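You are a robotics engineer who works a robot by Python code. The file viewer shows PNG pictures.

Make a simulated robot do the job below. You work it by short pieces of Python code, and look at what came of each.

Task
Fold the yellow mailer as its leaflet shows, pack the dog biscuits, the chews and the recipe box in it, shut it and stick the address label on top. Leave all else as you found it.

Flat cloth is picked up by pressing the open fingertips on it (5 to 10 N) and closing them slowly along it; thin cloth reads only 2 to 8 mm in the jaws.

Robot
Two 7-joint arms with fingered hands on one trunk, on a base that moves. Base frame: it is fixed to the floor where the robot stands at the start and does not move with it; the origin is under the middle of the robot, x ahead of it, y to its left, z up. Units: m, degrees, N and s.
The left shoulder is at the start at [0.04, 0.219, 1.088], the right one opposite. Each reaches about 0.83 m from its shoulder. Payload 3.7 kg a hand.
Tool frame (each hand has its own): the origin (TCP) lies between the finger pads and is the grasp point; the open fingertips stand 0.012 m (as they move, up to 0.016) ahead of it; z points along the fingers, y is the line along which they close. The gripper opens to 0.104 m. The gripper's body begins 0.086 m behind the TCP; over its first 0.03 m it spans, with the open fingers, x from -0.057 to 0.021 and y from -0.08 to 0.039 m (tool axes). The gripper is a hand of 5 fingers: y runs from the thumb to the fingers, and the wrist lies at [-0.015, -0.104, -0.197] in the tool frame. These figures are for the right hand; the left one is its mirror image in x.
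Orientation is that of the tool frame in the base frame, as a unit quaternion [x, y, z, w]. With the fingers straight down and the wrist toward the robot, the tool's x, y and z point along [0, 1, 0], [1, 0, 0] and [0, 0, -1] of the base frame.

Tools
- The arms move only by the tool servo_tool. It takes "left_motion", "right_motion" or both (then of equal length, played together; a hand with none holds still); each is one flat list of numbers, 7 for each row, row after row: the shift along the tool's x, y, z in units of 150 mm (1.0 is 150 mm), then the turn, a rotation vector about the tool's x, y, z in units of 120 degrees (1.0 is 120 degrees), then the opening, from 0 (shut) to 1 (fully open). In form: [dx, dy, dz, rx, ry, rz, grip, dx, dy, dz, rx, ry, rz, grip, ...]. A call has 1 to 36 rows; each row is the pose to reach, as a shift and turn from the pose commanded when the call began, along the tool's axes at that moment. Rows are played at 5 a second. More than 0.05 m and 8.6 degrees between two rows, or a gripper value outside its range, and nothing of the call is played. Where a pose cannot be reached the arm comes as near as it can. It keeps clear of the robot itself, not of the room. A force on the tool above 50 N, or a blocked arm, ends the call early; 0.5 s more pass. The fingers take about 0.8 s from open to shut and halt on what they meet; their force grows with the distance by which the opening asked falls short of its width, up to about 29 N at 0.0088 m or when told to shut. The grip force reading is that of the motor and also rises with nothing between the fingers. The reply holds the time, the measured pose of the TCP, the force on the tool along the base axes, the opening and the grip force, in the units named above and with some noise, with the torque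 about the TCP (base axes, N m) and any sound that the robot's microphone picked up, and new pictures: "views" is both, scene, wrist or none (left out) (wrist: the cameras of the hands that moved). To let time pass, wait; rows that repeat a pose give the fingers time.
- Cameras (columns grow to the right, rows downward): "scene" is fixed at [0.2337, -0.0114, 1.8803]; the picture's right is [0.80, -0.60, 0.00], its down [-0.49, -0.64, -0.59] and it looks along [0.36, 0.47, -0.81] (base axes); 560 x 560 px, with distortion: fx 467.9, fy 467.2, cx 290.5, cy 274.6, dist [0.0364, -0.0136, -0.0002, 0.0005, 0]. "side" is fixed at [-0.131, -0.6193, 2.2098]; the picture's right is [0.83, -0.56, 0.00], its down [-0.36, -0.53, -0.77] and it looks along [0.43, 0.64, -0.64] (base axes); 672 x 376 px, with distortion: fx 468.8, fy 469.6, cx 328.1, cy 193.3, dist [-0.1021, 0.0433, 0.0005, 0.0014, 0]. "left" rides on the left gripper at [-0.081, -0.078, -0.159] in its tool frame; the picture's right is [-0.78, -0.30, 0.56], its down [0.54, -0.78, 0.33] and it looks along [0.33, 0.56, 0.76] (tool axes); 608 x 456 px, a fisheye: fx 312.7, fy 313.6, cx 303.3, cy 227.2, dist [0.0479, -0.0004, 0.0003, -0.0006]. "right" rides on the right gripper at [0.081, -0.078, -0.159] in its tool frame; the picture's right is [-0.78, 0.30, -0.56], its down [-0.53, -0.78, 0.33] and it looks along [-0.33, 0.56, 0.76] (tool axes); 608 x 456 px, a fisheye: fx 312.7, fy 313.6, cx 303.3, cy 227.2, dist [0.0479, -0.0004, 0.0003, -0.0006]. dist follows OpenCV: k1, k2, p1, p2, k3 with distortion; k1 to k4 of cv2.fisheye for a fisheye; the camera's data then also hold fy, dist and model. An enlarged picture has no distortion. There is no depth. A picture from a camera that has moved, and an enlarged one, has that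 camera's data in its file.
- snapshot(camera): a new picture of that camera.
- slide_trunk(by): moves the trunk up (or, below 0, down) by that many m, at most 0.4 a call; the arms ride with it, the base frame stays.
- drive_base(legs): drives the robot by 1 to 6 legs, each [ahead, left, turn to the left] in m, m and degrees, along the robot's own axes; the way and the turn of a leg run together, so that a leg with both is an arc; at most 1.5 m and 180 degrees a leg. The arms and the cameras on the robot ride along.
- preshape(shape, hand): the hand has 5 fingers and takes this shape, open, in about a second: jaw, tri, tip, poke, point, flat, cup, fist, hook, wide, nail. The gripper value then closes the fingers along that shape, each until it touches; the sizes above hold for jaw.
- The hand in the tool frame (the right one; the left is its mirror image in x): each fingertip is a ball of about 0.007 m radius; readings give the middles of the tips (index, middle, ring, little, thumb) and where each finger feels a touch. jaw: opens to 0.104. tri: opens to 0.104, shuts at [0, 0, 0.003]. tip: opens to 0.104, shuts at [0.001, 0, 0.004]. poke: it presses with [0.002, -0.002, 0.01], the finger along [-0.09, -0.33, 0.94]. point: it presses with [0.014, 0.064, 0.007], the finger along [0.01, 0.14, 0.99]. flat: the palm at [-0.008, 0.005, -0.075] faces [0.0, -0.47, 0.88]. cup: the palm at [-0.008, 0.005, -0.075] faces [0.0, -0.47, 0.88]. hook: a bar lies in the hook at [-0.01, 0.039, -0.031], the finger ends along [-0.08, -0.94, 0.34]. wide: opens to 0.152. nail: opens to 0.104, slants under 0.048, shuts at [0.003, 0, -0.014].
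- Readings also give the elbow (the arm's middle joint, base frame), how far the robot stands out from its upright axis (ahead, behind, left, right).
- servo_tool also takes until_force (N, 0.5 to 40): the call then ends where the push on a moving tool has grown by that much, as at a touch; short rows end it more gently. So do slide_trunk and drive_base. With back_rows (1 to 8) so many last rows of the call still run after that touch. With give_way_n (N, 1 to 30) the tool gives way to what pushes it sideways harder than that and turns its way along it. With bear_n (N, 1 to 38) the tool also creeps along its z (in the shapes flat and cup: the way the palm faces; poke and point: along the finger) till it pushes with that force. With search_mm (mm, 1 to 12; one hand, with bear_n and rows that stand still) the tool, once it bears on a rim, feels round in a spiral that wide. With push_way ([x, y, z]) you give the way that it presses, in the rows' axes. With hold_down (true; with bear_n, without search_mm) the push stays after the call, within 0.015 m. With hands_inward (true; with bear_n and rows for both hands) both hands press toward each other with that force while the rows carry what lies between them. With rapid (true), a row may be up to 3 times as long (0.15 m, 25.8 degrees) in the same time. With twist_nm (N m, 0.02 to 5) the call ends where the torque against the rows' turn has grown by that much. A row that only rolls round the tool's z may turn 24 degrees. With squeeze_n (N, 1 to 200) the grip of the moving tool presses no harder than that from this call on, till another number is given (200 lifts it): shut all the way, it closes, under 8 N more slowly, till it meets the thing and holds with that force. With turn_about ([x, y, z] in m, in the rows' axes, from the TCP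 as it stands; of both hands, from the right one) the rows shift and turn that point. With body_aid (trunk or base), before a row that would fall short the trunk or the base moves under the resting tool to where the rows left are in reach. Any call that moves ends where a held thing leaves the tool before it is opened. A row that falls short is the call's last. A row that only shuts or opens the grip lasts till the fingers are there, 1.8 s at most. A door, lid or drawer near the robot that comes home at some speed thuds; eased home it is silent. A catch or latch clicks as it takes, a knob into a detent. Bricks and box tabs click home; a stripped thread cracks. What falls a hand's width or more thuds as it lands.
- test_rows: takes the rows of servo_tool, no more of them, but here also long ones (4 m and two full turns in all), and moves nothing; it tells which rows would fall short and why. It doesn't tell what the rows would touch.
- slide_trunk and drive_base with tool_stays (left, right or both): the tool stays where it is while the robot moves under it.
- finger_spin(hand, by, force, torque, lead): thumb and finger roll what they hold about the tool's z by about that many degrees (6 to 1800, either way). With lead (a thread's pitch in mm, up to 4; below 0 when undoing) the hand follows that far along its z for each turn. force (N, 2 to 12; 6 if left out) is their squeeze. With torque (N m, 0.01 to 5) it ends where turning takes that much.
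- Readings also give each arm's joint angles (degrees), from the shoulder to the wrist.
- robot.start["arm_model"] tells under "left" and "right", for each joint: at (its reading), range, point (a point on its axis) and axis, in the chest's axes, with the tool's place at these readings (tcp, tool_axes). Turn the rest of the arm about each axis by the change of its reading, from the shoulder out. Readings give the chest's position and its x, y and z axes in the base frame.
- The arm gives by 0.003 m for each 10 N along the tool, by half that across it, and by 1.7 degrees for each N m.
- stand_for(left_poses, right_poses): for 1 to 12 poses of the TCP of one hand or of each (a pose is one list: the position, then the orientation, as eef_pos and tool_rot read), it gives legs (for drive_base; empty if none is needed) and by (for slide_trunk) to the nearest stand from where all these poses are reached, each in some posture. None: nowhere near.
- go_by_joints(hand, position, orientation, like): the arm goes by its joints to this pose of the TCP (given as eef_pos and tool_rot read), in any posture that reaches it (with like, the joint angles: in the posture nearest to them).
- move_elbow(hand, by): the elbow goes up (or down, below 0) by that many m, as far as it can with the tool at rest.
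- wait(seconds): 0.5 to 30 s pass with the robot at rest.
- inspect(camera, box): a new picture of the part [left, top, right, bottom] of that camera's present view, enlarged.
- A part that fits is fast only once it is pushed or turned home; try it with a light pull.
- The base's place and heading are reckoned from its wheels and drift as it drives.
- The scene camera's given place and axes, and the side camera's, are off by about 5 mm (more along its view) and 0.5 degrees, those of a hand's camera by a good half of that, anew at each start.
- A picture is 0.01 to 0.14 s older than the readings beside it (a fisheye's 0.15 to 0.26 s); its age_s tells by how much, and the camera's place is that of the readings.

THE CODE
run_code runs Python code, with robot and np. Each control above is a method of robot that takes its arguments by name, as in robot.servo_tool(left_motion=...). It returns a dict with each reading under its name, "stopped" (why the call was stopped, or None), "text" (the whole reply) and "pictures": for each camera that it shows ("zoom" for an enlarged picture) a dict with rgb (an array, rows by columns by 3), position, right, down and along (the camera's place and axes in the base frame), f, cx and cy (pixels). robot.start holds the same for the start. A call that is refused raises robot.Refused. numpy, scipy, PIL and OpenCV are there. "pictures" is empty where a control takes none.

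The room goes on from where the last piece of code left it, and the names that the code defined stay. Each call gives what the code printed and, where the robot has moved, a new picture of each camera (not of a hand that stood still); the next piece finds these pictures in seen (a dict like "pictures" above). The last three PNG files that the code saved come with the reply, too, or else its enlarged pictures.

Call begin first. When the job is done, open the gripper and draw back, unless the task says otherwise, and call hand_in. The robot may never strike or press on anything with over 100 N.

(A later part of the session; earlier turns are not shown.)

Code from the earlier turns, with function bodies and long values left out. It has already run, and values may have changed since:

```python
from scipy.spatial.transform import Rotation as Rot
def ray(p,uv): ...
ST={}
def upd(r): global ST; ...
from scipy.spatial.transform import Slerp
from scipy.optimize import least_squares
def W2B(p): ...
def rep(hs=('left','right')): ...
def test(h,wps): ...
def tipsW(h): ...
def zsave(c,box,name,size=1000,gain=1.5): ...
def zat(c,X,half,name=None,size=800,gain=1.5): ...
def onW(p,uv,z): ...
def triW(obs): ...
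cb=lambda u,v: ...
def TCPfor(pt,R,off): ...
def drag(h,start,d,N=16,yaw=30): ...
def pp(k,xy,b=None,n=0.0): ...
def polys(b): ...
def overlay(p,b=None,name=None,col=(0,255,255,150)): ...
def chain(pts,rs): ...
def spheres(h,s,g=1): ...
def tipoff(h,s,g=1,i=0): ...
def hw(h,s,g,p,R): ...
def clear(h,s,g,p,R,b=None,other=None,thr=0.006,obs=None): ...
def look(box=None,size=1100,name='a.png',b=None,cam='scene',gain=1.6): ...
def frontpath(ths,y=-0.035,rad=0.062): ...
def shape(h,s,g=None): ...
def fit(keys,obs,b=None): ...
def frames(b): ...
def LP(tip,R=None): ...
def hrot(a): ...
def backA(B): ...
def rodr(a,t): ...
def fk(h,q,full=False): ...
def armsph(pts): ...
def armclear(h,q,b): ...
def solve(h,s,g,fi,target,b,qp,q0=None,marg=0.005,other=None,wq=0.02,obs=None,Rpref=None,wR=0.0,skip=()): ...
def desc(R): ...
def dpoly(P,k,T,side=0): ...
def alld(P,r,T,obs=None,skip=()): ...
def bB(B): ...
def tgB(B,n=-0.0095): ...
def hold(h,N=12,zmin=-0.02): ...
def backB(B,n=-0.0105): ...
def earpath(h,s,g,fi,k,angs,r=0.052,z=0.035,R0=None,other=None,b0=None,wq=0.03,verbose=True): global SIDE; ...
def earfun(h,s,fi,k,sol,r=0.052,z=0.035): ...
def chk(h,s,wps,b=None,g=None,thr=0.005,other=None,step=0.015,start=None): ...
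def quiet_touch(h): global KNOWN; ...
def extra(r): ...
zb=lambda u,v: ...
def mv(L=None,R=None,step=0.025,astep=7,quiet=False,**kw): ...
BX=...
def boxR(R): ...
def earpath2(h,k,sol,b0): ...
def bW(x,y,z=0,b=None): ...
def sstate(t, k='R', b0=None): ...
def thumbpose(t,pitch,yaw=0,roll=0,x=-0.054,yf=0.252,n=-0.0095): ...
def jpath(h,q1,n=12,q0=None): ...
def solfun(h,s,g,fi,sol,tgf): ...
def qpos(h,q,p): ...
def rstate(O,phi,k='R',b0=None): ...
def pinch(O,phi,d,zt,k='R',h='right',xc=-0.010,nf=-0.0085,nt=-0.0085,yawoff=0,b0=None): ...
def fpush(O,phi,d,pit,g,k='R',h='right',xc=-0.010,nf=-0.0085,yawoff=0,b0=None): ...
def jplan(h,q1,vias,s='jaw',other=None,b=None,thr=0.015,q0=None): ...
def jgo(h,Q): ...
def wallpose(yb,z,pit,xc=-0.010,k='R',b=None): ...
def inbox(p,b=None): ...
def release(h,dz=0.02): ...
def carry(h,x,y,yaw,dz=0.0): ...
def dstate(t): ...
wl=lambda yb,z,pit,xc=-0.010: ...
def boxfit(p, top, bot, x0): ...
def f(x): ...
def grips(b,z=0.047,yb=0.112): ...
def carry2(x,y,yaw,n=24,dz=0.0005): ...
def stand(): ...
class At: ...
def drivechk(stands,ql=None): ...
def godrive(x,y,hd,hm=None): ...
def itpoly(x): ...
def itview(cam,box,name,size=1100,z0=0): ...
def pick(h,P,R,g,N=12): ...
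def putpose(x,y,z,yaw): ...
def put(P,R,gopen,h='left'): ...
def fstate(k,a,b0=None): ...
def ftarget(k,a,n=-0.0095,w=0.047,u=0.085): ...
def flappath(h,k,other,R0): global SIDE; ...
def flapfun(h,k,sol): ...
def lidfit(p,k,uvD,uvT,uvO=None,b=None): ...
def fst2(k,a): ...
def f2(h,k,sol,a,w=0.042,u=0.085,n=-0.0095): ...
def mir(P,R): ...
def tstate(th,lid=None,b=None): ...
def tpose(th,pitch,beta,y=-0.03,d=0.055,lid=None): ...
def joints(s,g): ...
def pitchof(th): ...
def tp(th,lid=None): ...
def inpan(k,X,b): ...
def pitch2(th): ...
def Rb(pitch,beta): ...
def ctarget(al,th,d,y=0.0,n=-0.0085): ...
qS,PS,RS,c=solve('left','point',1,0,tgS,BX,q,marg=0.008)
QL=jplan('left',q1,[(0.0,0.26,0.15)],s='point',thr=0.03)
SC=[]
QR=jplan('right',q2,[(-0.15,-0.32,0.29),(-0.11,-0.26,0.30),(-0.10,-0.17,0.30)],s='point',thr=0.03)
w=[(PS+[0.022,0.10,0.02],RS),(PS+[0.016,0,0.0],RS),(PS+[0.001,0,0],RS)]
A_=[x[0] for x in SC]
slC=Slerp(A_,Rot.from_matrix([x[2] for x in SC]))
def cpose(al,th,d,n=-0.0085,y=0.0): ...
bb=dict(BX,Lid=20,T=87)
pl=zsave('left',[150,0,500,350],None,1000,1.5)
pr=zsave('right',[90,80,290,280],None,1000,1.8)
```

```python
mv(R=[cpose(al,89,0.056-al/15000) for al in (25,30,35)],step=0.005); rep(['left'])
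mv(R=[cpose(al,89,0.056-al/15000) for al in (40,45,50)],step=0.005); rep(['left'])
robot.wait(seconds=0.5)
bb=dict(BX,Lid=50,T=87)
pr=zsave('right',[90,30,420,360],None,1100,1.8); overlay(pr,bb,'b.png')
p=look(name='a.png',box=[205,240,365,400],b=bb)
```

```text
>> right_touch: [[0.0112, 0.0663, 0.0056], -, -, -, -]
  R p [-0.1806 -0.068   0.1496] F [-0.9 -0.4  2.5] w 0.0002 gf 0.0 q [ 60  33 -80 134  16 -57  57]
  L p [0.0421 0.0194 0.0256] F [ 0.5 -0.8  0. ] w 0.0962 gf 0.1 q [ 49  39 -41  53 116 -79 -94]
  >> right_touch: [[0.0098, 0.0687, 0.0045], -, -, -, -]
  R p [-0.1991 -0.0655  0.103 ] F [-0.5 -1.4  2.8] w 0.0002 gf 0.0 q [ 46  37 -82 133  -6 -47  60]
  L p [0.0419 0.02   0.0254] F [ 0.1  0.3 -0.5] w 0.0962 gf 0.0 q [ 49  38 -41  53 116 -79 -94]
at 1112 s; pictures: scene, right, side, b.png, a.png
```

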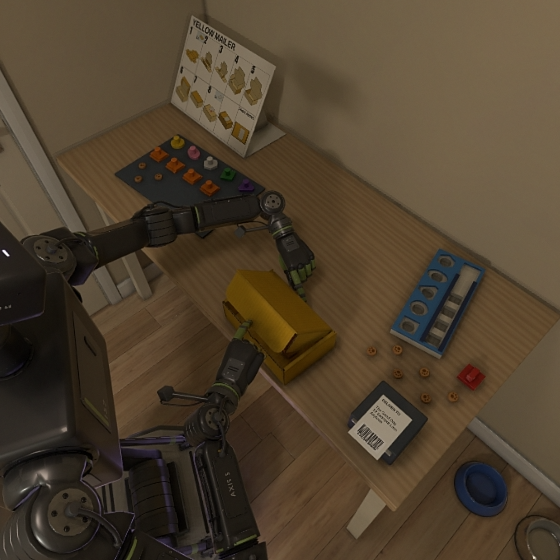

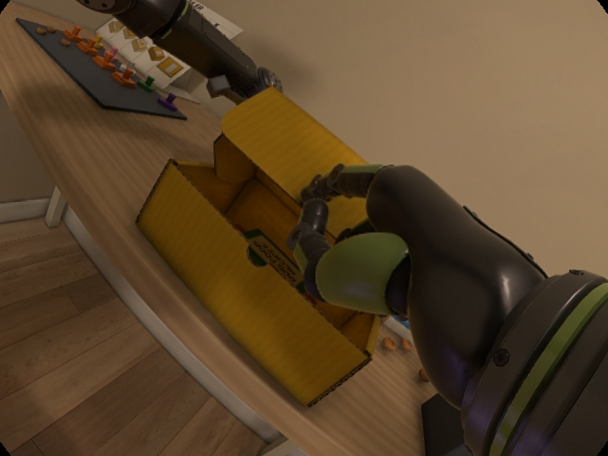

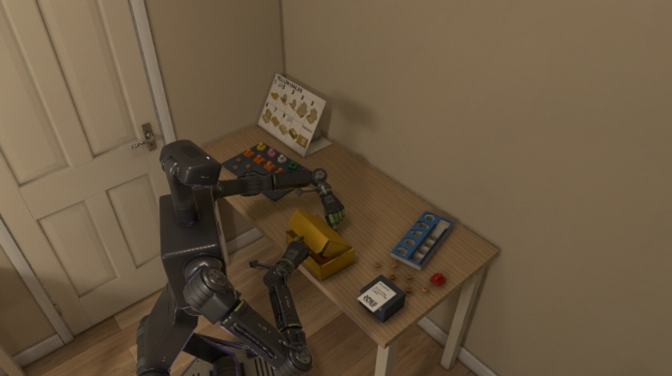

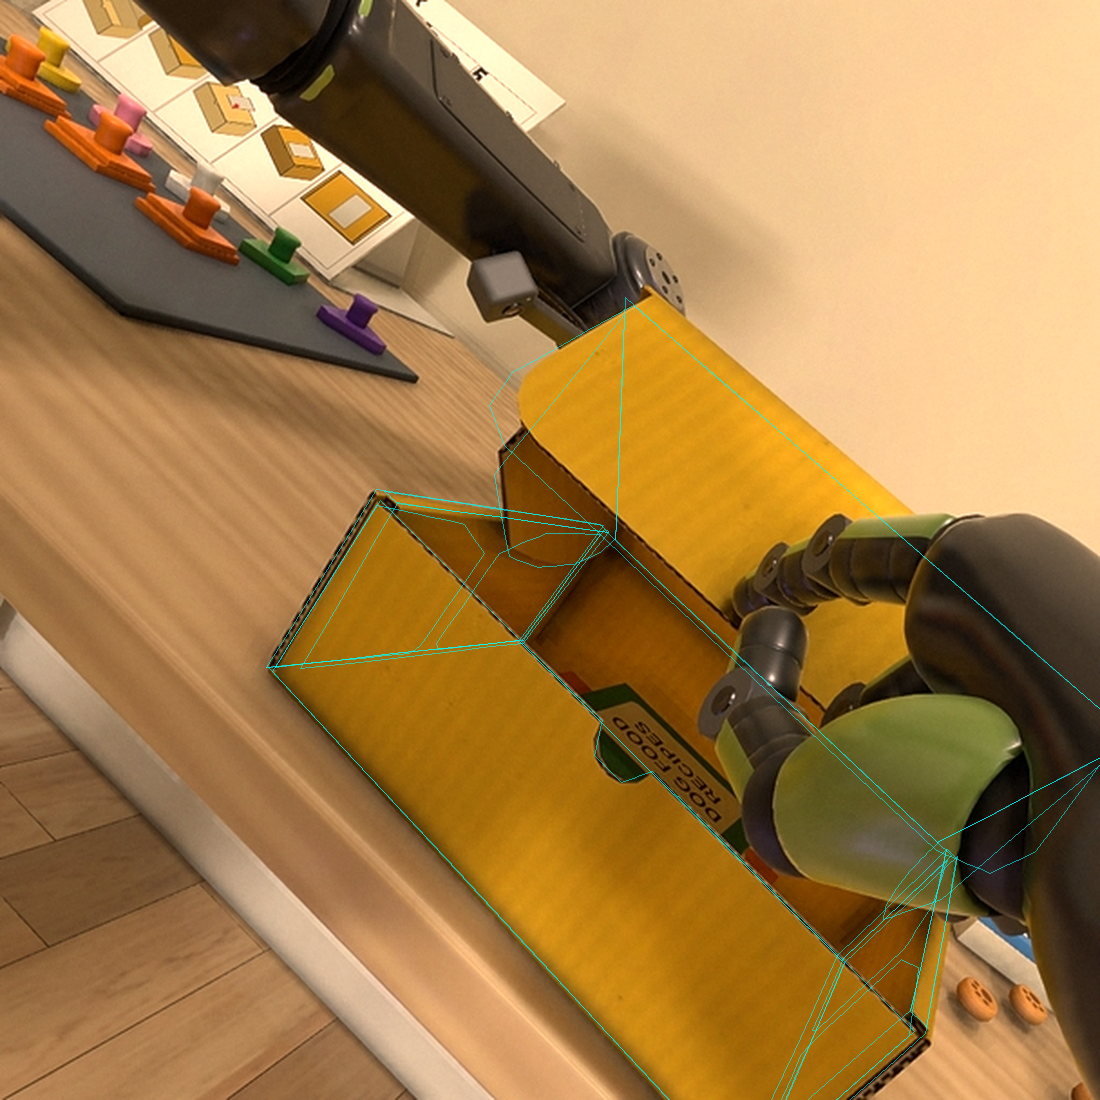

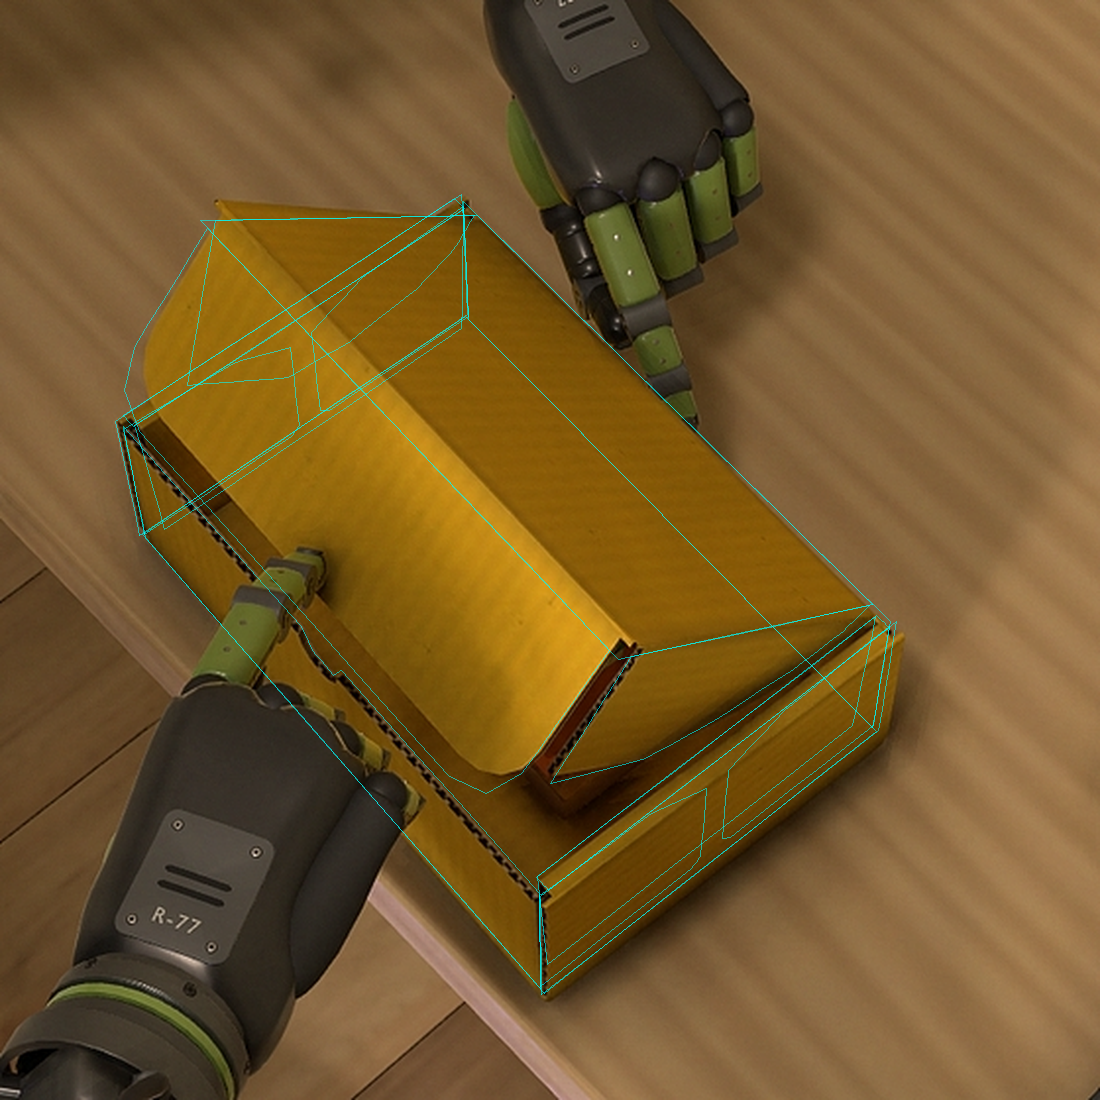

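```python
b=fit(['Lid','T'],[(p,'Lid',(0.304,0.107),(218,203)),(p,'Lid',(0.304,-0.107),(636,645)),(p,'T',(0.375,-0.083),(466,760)),(p,'T',(0.375,0.083),(156,412)),(pr,'T',(0.375,0.083),(535,442)),(pr,'Lid',(0.304,0.107),(648,287))],bb)
print(inpan('T',tipsW('right'),b)[0]-[0.304,0,0]); print(inbox(tipsW('left'))[[0,4]])
r=upd(robot.wait(seconds=1.5)); rep(); print(ST['right_ft_torque'])
```

```text
{'Lid': 46.8, 'T': 92.6} res mm [1.9 2.1 1.6 0.5 2.3 1.5]
[ 0.0632  0.0003 -0.0108]
[[0.0882 0.0089 0.0481]
 [0.0944 0.05   0.0585]]
  L p [0.0421 0.02   0.0253] F [-0.2  0.7  0.3] w 0.0962 gf 0.0 q [ 49  38 -41  53 116 -79 -94]
  R p [-0.199  -0.0657  0.1027] F [-0.8  0.7  1.8] w 0.0958 gf 0.1 q [ 46  37 -82 133  -6 -47  60]
[0.07, -0.14, 0.07]
at 1114 s; pictures: scene, right, side
```

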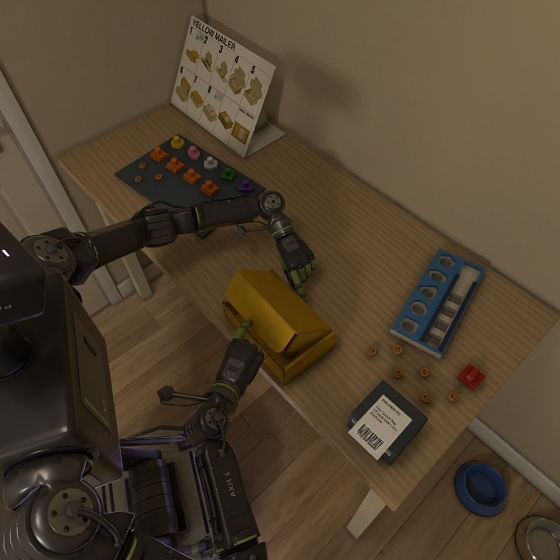

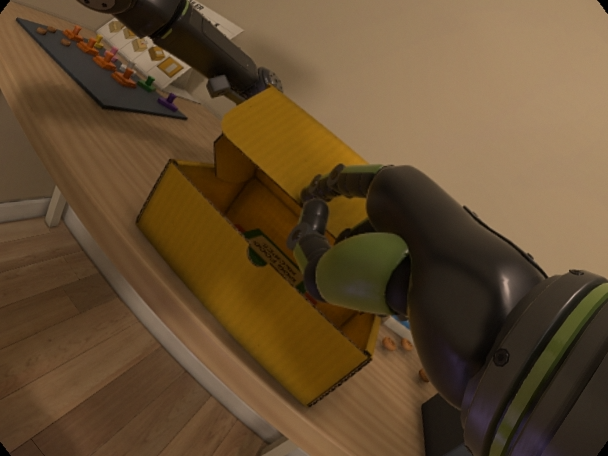

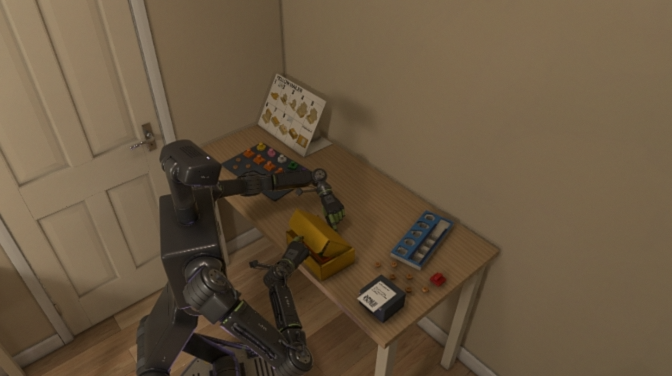

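```python
mv(R=[cpose(al,90,0.0625) for al in (42,35,28,21,15)]+[cpose(14,78,0.061),cpose(13,68,0.060),cpose(13,66,0.055,-0.02)],step=0.007)
robot.wait(seconds=0.8)
bb=dict(BX,Lid=13,T=67)
pr=zsave('right',[90,30,420,360],None,1100,1.8); overlay(pr,bb,'b.png')
p=look(name='a.png',box=[205,220,365,380],b=bb)
```

```text
R p [-0.1352 -0.0725  0.2393] F [ 0.1 -0.1 -0.1] w 0.0000 gf 0.0 q [ 84  23 -73 119  53 -69  49]
at 1120 s; pictures: scene, right, side, b.png, a.png
```

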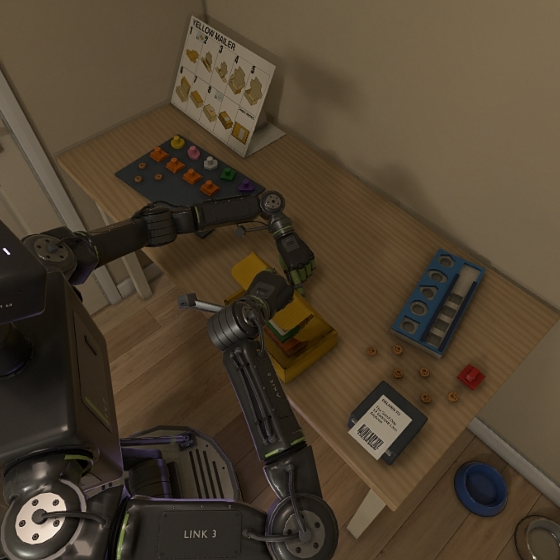

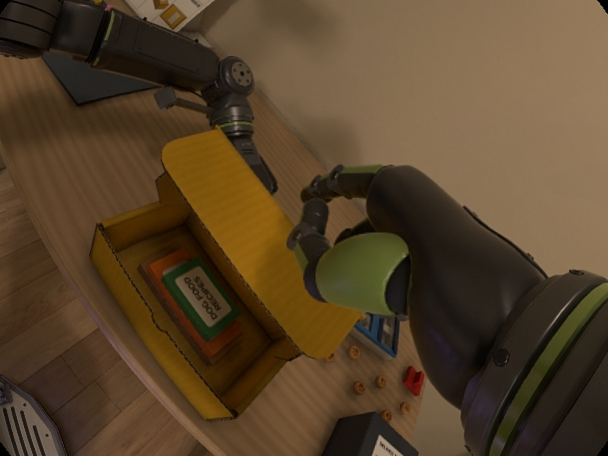

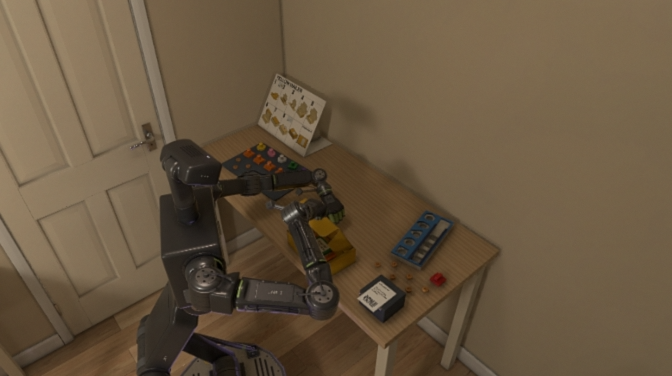

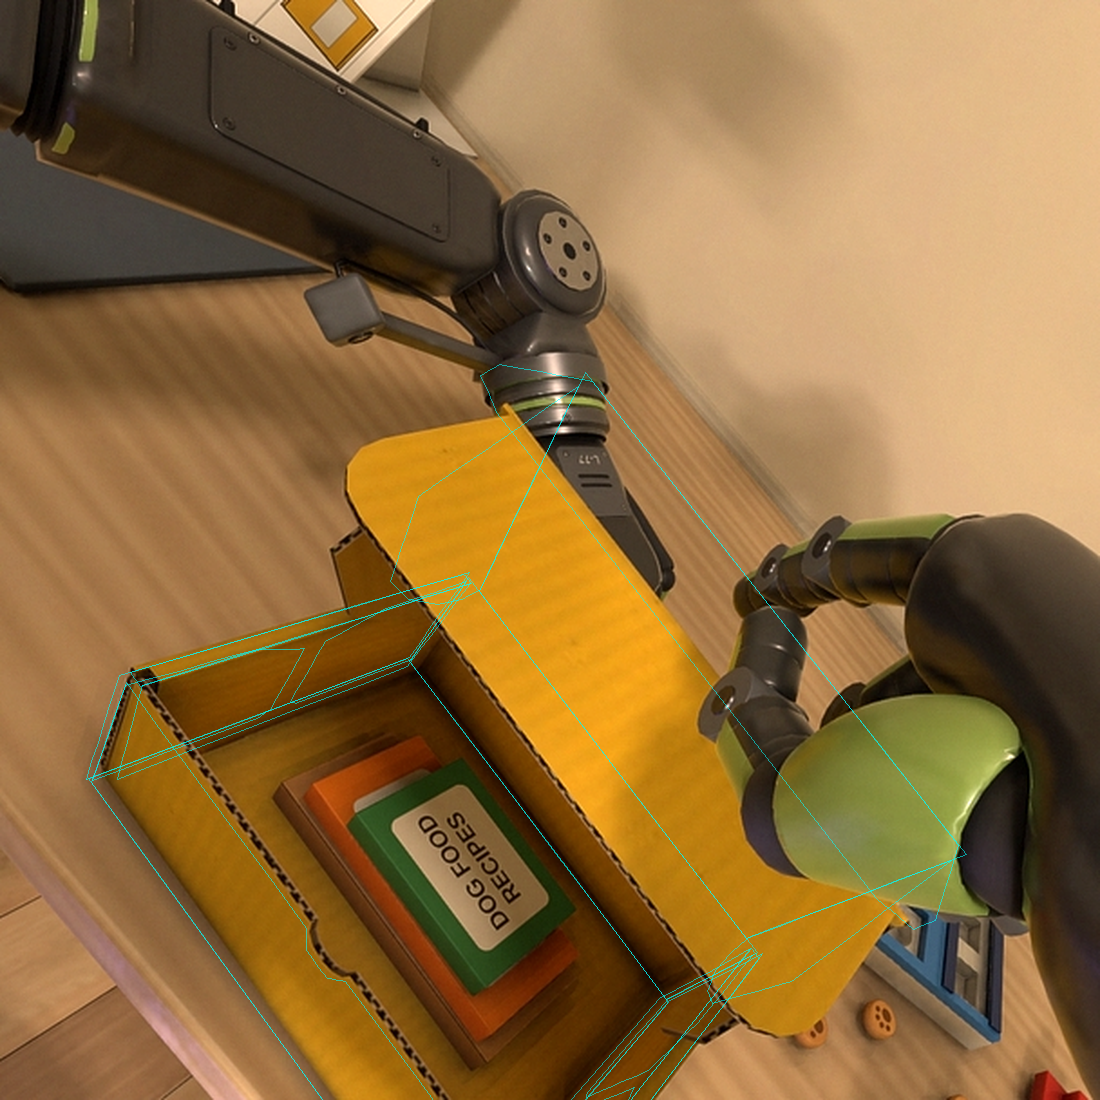

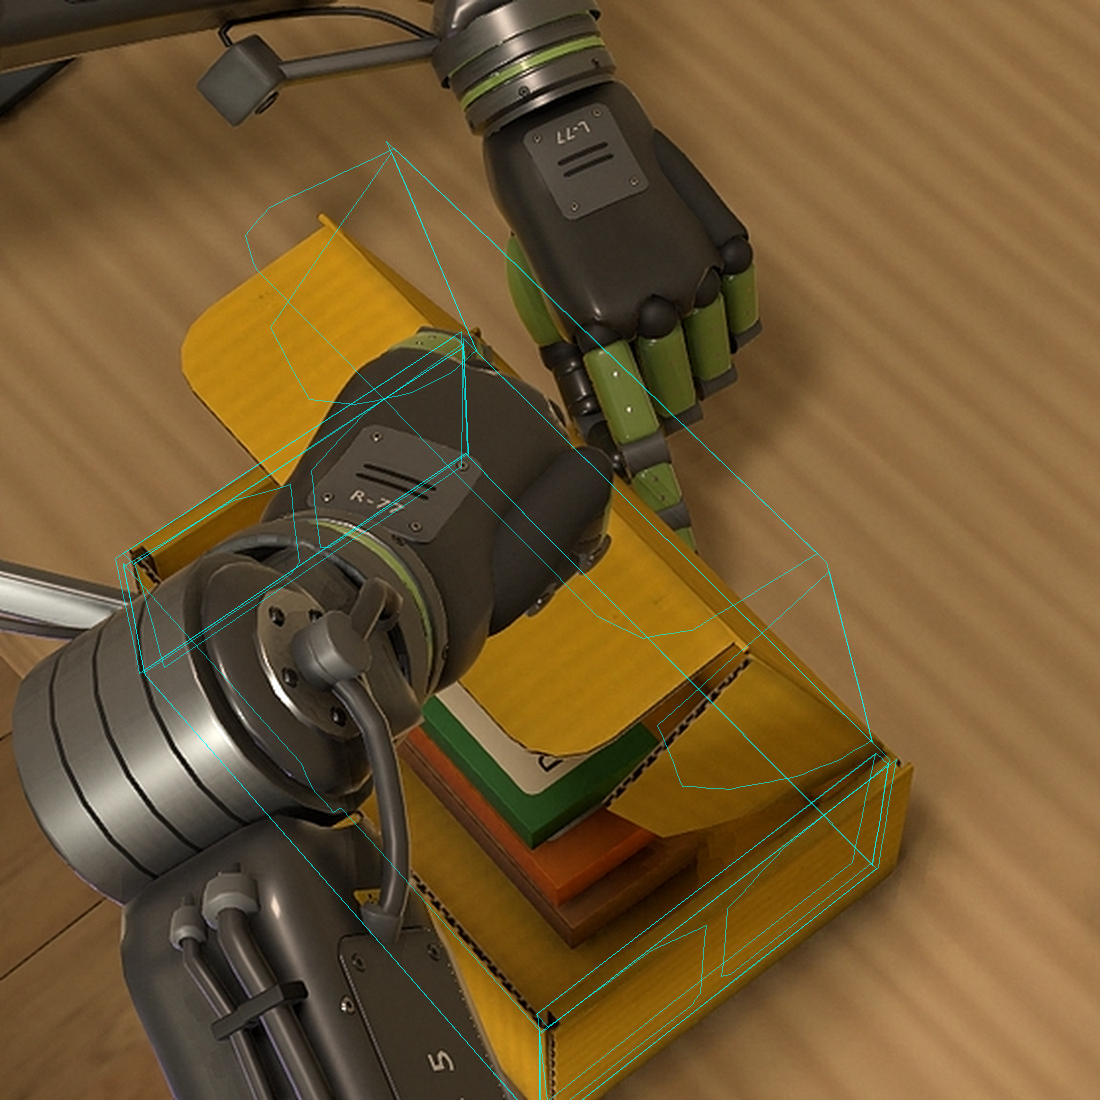

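```python
b0=dict(BX,Lid=28,T=67)
b=fit(['x','y','yaw'],[(pr,'F',(-0.153,0.1155),(142,680)),(pr,'F',(-0.153,0.011),(312,920)),(pr,'F',(-0.153,-0.011),(357,972)),(p,'F',(-0.153,0.1155),(135,558)),(p,'F',(-0.153,-0.1155),(552,1025))],b0)
b=fit(['Lid','T'],[(p,'Lid',(0.304,0.107),(322,215)),(p,'Lid',(0.304,-0.107),(748,647)),(p,'T',(0.375,-0.083),(528,746)),(p,'T',(0.375,0.083),(192,388)),(pr,'T',(0.375,0.083),(360,520)),(pr,'Lid',(0.304,0.107),(504,405)),(pr,'T',(0.375,-0.083),(748,1028))],b)
overlay(p,b,'a.png'); overlay(pr,b,'b.png')
print(inbox(tipsW('left'))[[0,4]]); rep()
```

```text
{'x': -0.0742, 'y': -0.035, 'yaw': -3.3} res mm [0.6 2.1 0.5 0.6 1.2]
{'Lid': 27.1, 'T': 72.6} res mm [2.  1.8 4.1 0.9 1.3 1.6 4.9]
[[0.0885 0.0092 0.0477]
 [0.0948 0.0504 0.0581]]
  L p [0.0423 0.0204 0.025 ] F [-0.  -1.1  0. ] w 0.0962 gf 0.0 q [ 49  39 -41  53 116 -78 -94]
  R p [-0.1352 -0.0725  0.2393] F [ 0.1 -0.1 -0.1] w 0.0000 gf 0.0 q [ 84  23 -73 119  53 -69  49]
at 1120 s; pictures: a.png, b.png
```

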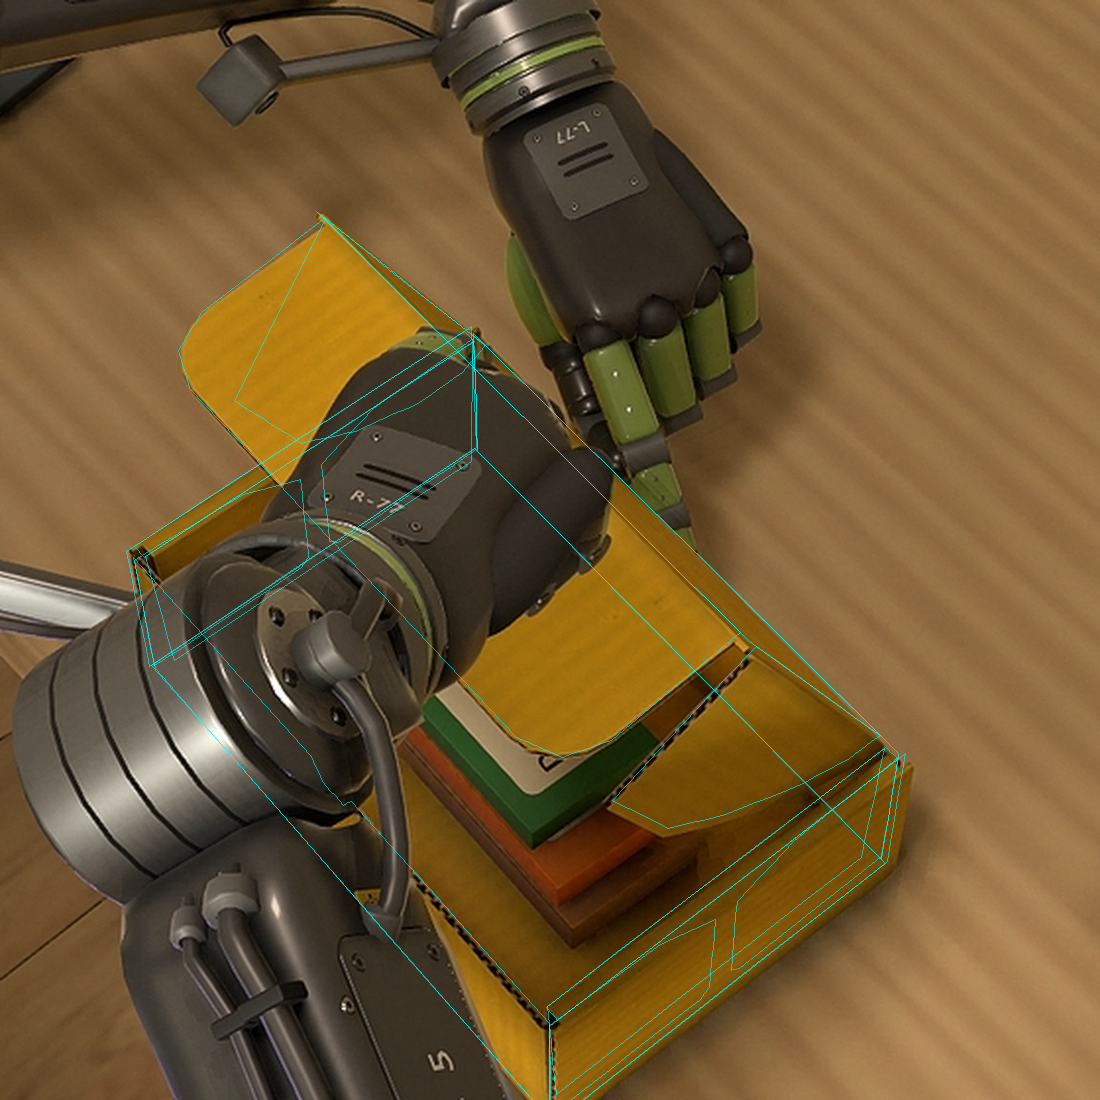

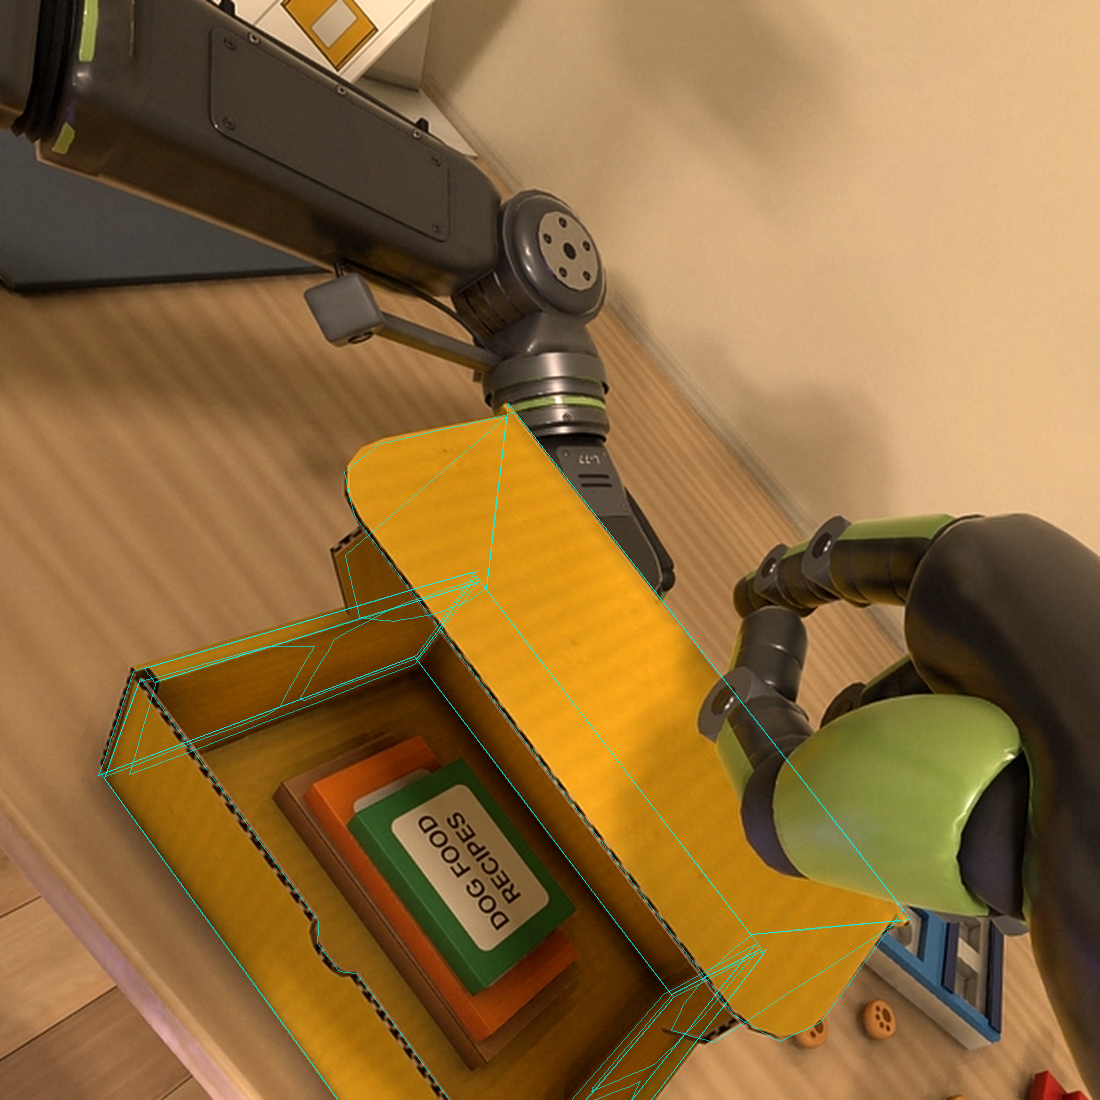

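```python
BX.update(b); BX['DL']=94
D0=0.040
w=[cpose(27,72,D0,-0.022),cpose(27,72,D0,-0.012)]
chk('right','point',w,thr=0.012)
mv(R=w,step=0.01)
mv(R=[cpose(27,72,D0),cpose(27.5,83,D0),cpose(28,94,D0)],step=0.004)
mv(R=[cpose(al,95,D0) for al in (34,40,46,52)],step=0.004); rep(['left'])
robot.wait(seconds=0.5)
bb=dict(BX,Lid=51,T=92)
pr=zsave('right',[90,30,420,360],None,1100,1.8); overlay(pr,bb,'b.png')
p=look(name='a.png',box=[205,240,365,400],b=bb)
```

```text
chk [((4, 3), ('T', 'idxT'))]
  R p [-0.155  -0.0706  0.1967] F [-0.2 -0.4  0.6] w 0.0000 gf 0.1 q [ 75  27 -76 127  40 -67  54]
  >> right_touch: [[0.0122, 0.0644, 0.0047], -, -, -, -]
  R p [-0.1509 -0.0711  0.1678] F [-1.8 -0.1  2. ] w 0.0961 gf 0.1 q [ 66  31 -79 128  23 -56  55]
  >> left_touch: [[-0.0195, 0.0635, 0.0006], -, -, -, -]
  >> right_touch: [[0.0095, 0.0704, 0.0042], -, -, -, -]
  R p [-0.1854 -0.0647  0.1014] F [-4.3 -0.   2.3] w 0.0000 gf 0.1 q [ 42  36 -79 130 -11 -44  61]
  L p [0.042  0.0202 0.0254] F [ 1.4  1.2 -0.9] w 0.0000 gf 0.1 q [ 49  38 -41  53 116 -79 -94]
at 1129 s; pictures: scene, right, side, b.png, a.png
```

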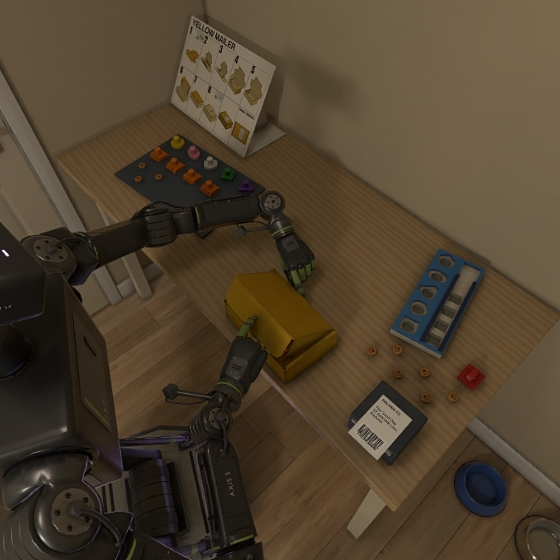

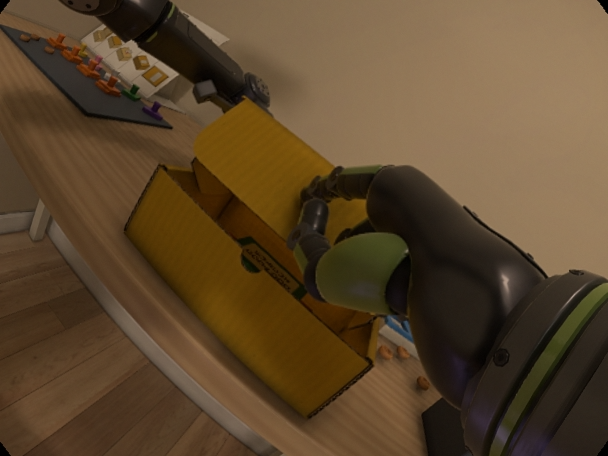

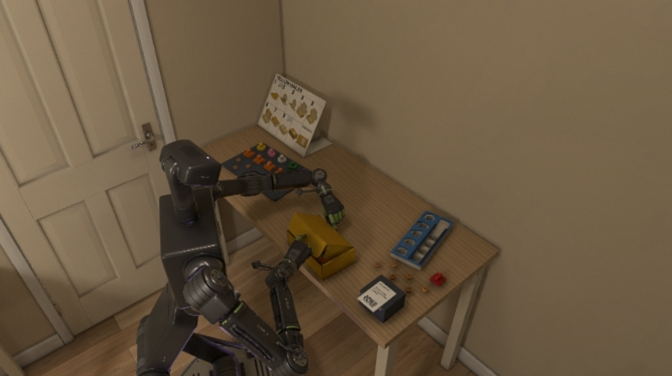

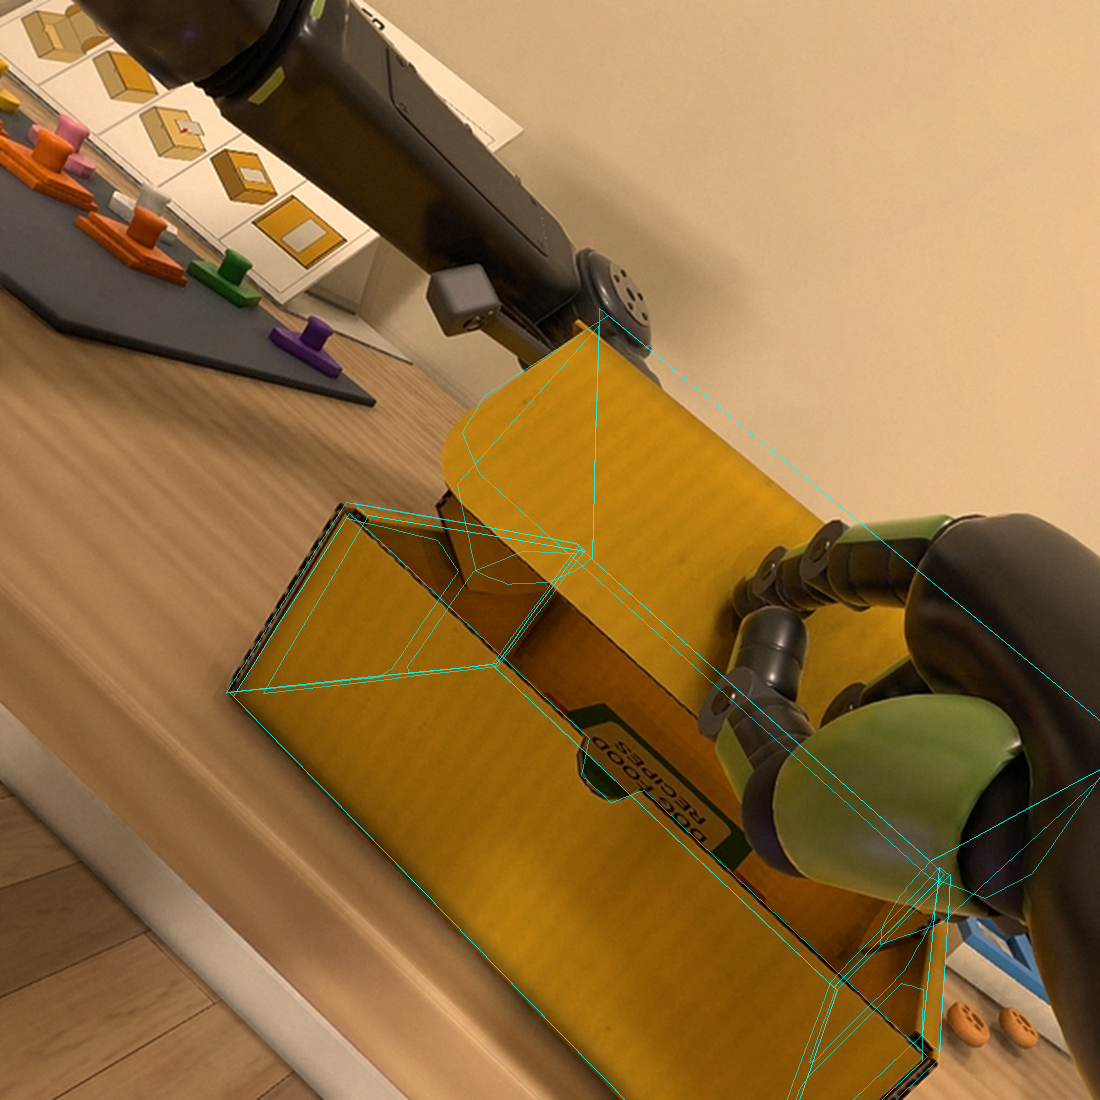

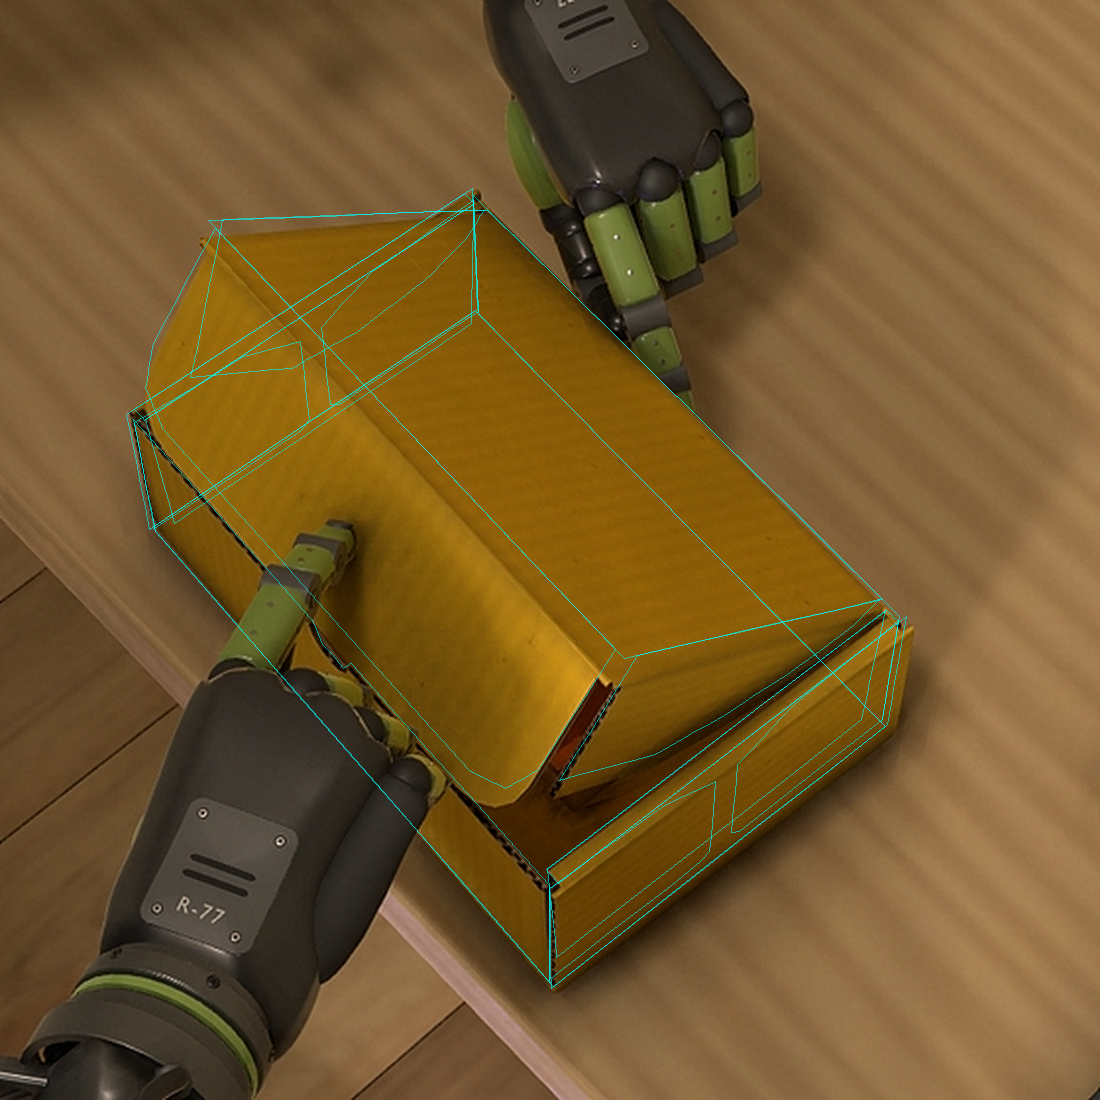

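```python
def linefit(keys,obs,lines,b):
    # obs: points as in fit; lines: (pic,panel,xy0,xy1,uv) pixel lies on that edge
    b=dict(b)
    def f(x):
        c=dict(b); c.update({k:(v/1000 if k in 'xy' else v) for k,v in zip(keys,x)}); out=[]
        for p_,k,xy,uv in obs:
            X=W2B(pp(k,xy,c)); d=ray(p_,uv)[0]; w=X-p_['position']; out+=list((w-d*(w@d))*1000)
        for p_,k,a0,a1,uv in lines:
            A0=W2B(pp(k,a0,c)); A1=W2B(pp(k,a1,c)); d=ray(p_,uv)[0]; n=np.cross(d,A1-A0); n/=np.linalg.norm(n); out.append(n@(A0-p_['position'])*1000)
        return np.array(out)
    x0=np.array([b[k]*1000 if k in 'xy' else b[k] for k in keys],float); s=least_squares(f,x0)
    b.update({k:float(v/1000 if k in 'xy' else v) for k,v in zip(keys,s.x)})
    print({k:round(b[k],4 if k in 'xy' else 1) for k in keys},'pts',np.linalg.norm(s.fun[:3*len(obs)].reshape(-1,3),axis=1).round(1),'lines',s.fun[3*len(obs):].round(1)); return b
TE=((0.375,0.083),(0.375,-0.083))
b=linefit(['Lid','T'],[(p,'Lid',(0.304,0.107),(204,240)),(p,'Lid',(0.304,-0.107),(611,686)),(pr,'Lid',(0.304,0.107),(579,324))],[(pr,'T',*TE,(462,503)),(pr,'T',*TE,(690,715)),(p,'T',*TE,(460,787)),(p,'T',*TE,(200,492))],bb)
print(inpan('T',tipsW('right'),b)[0]-[0.304,0,0]); print('tip in box',inbox(pp('T',(0.375,0),b)))
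overlay(pr,b,'b.png')
```

```text
{'Lid': 54.5, 'T': 91.5} pts [2.5 1.6 0.7] lines [ 0.4 -0.6 -0.4  0.3]
[ 0.0376 -0.0003 -0.0083]
tip in box [-0.0848  0.      0.1052]
at 1129 s; pictures: b.png
```

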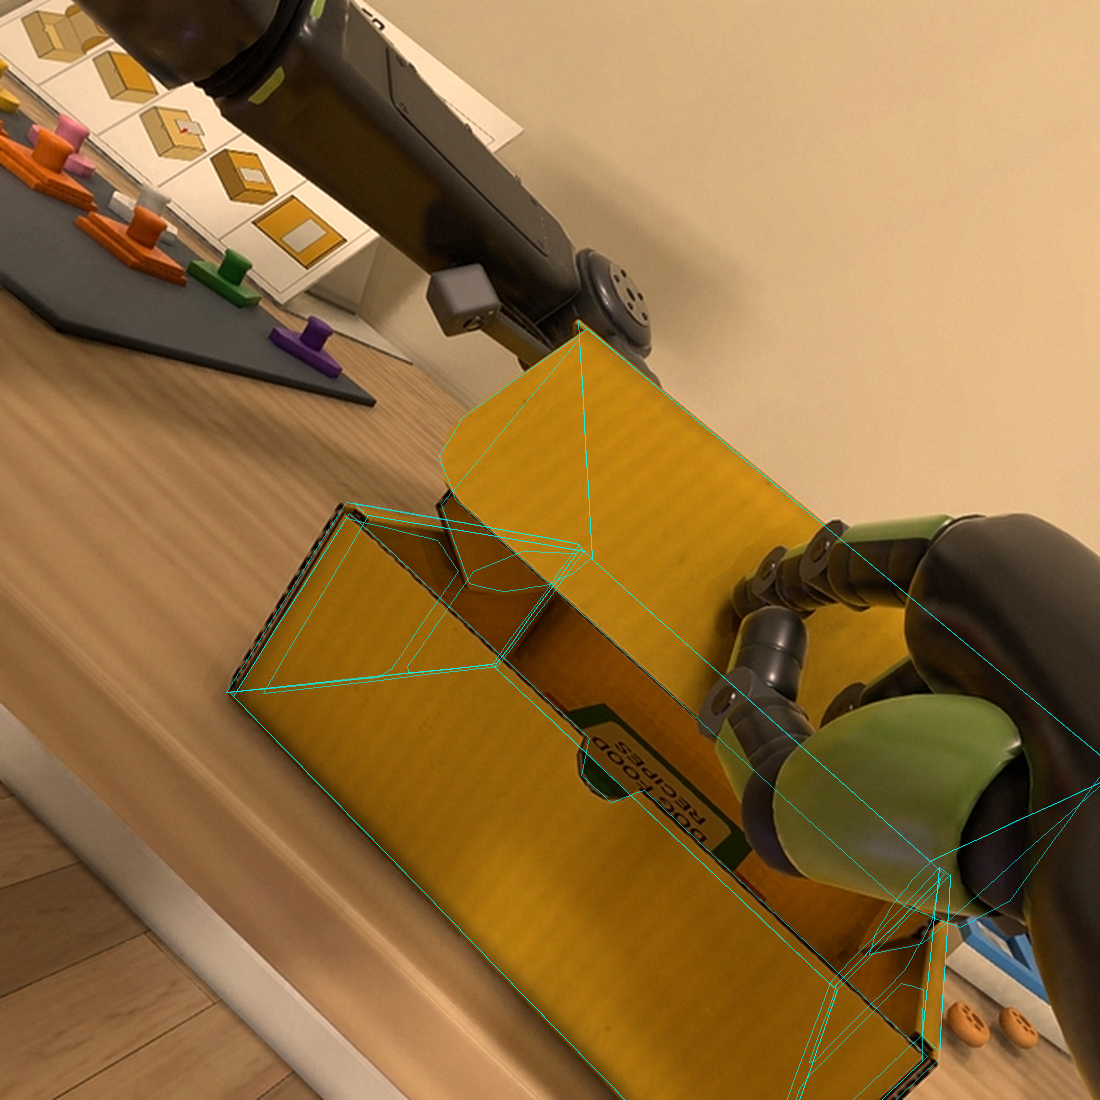

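```python
mv(R=[cpose(54,99,D0),cpose(56,103,D0),cpose(57.5,105.5,D0)],step=0.003); rep(['left'])
robot.wait(seconds=0.5)
bb=dict(BX,Lid=60,T=101)
pr=zsave('right',[120,60,380,320],None,1100,1.8); overlay(pr,bb,'b.png')
p=look(name='a.png',box=[205,240,365,400],b=bb)
```

```text
>> left_touch: [[-0.0189, 0.0653, 0.0025], -, -, -, -]
  >> right_touch: [[0.0101, 0.0694, 0.0046], -, -, -, -]
  R p [-0.1805 -0.0642  0.0787] F [-4.1 -0.5  1.9] w 0.0000 gf 0.0 q [ 32  35 -75 125 -26 -35  65]
  L p [0.0421 0.0202 0.0255] F [ 2.6  0.3 -0.2] w 0.0000 gf 0.0 q [ 49  38 -41  53 116 -79 -94]
at 1132 s; pictures: scene, right, left, side, b.png, a.png
```

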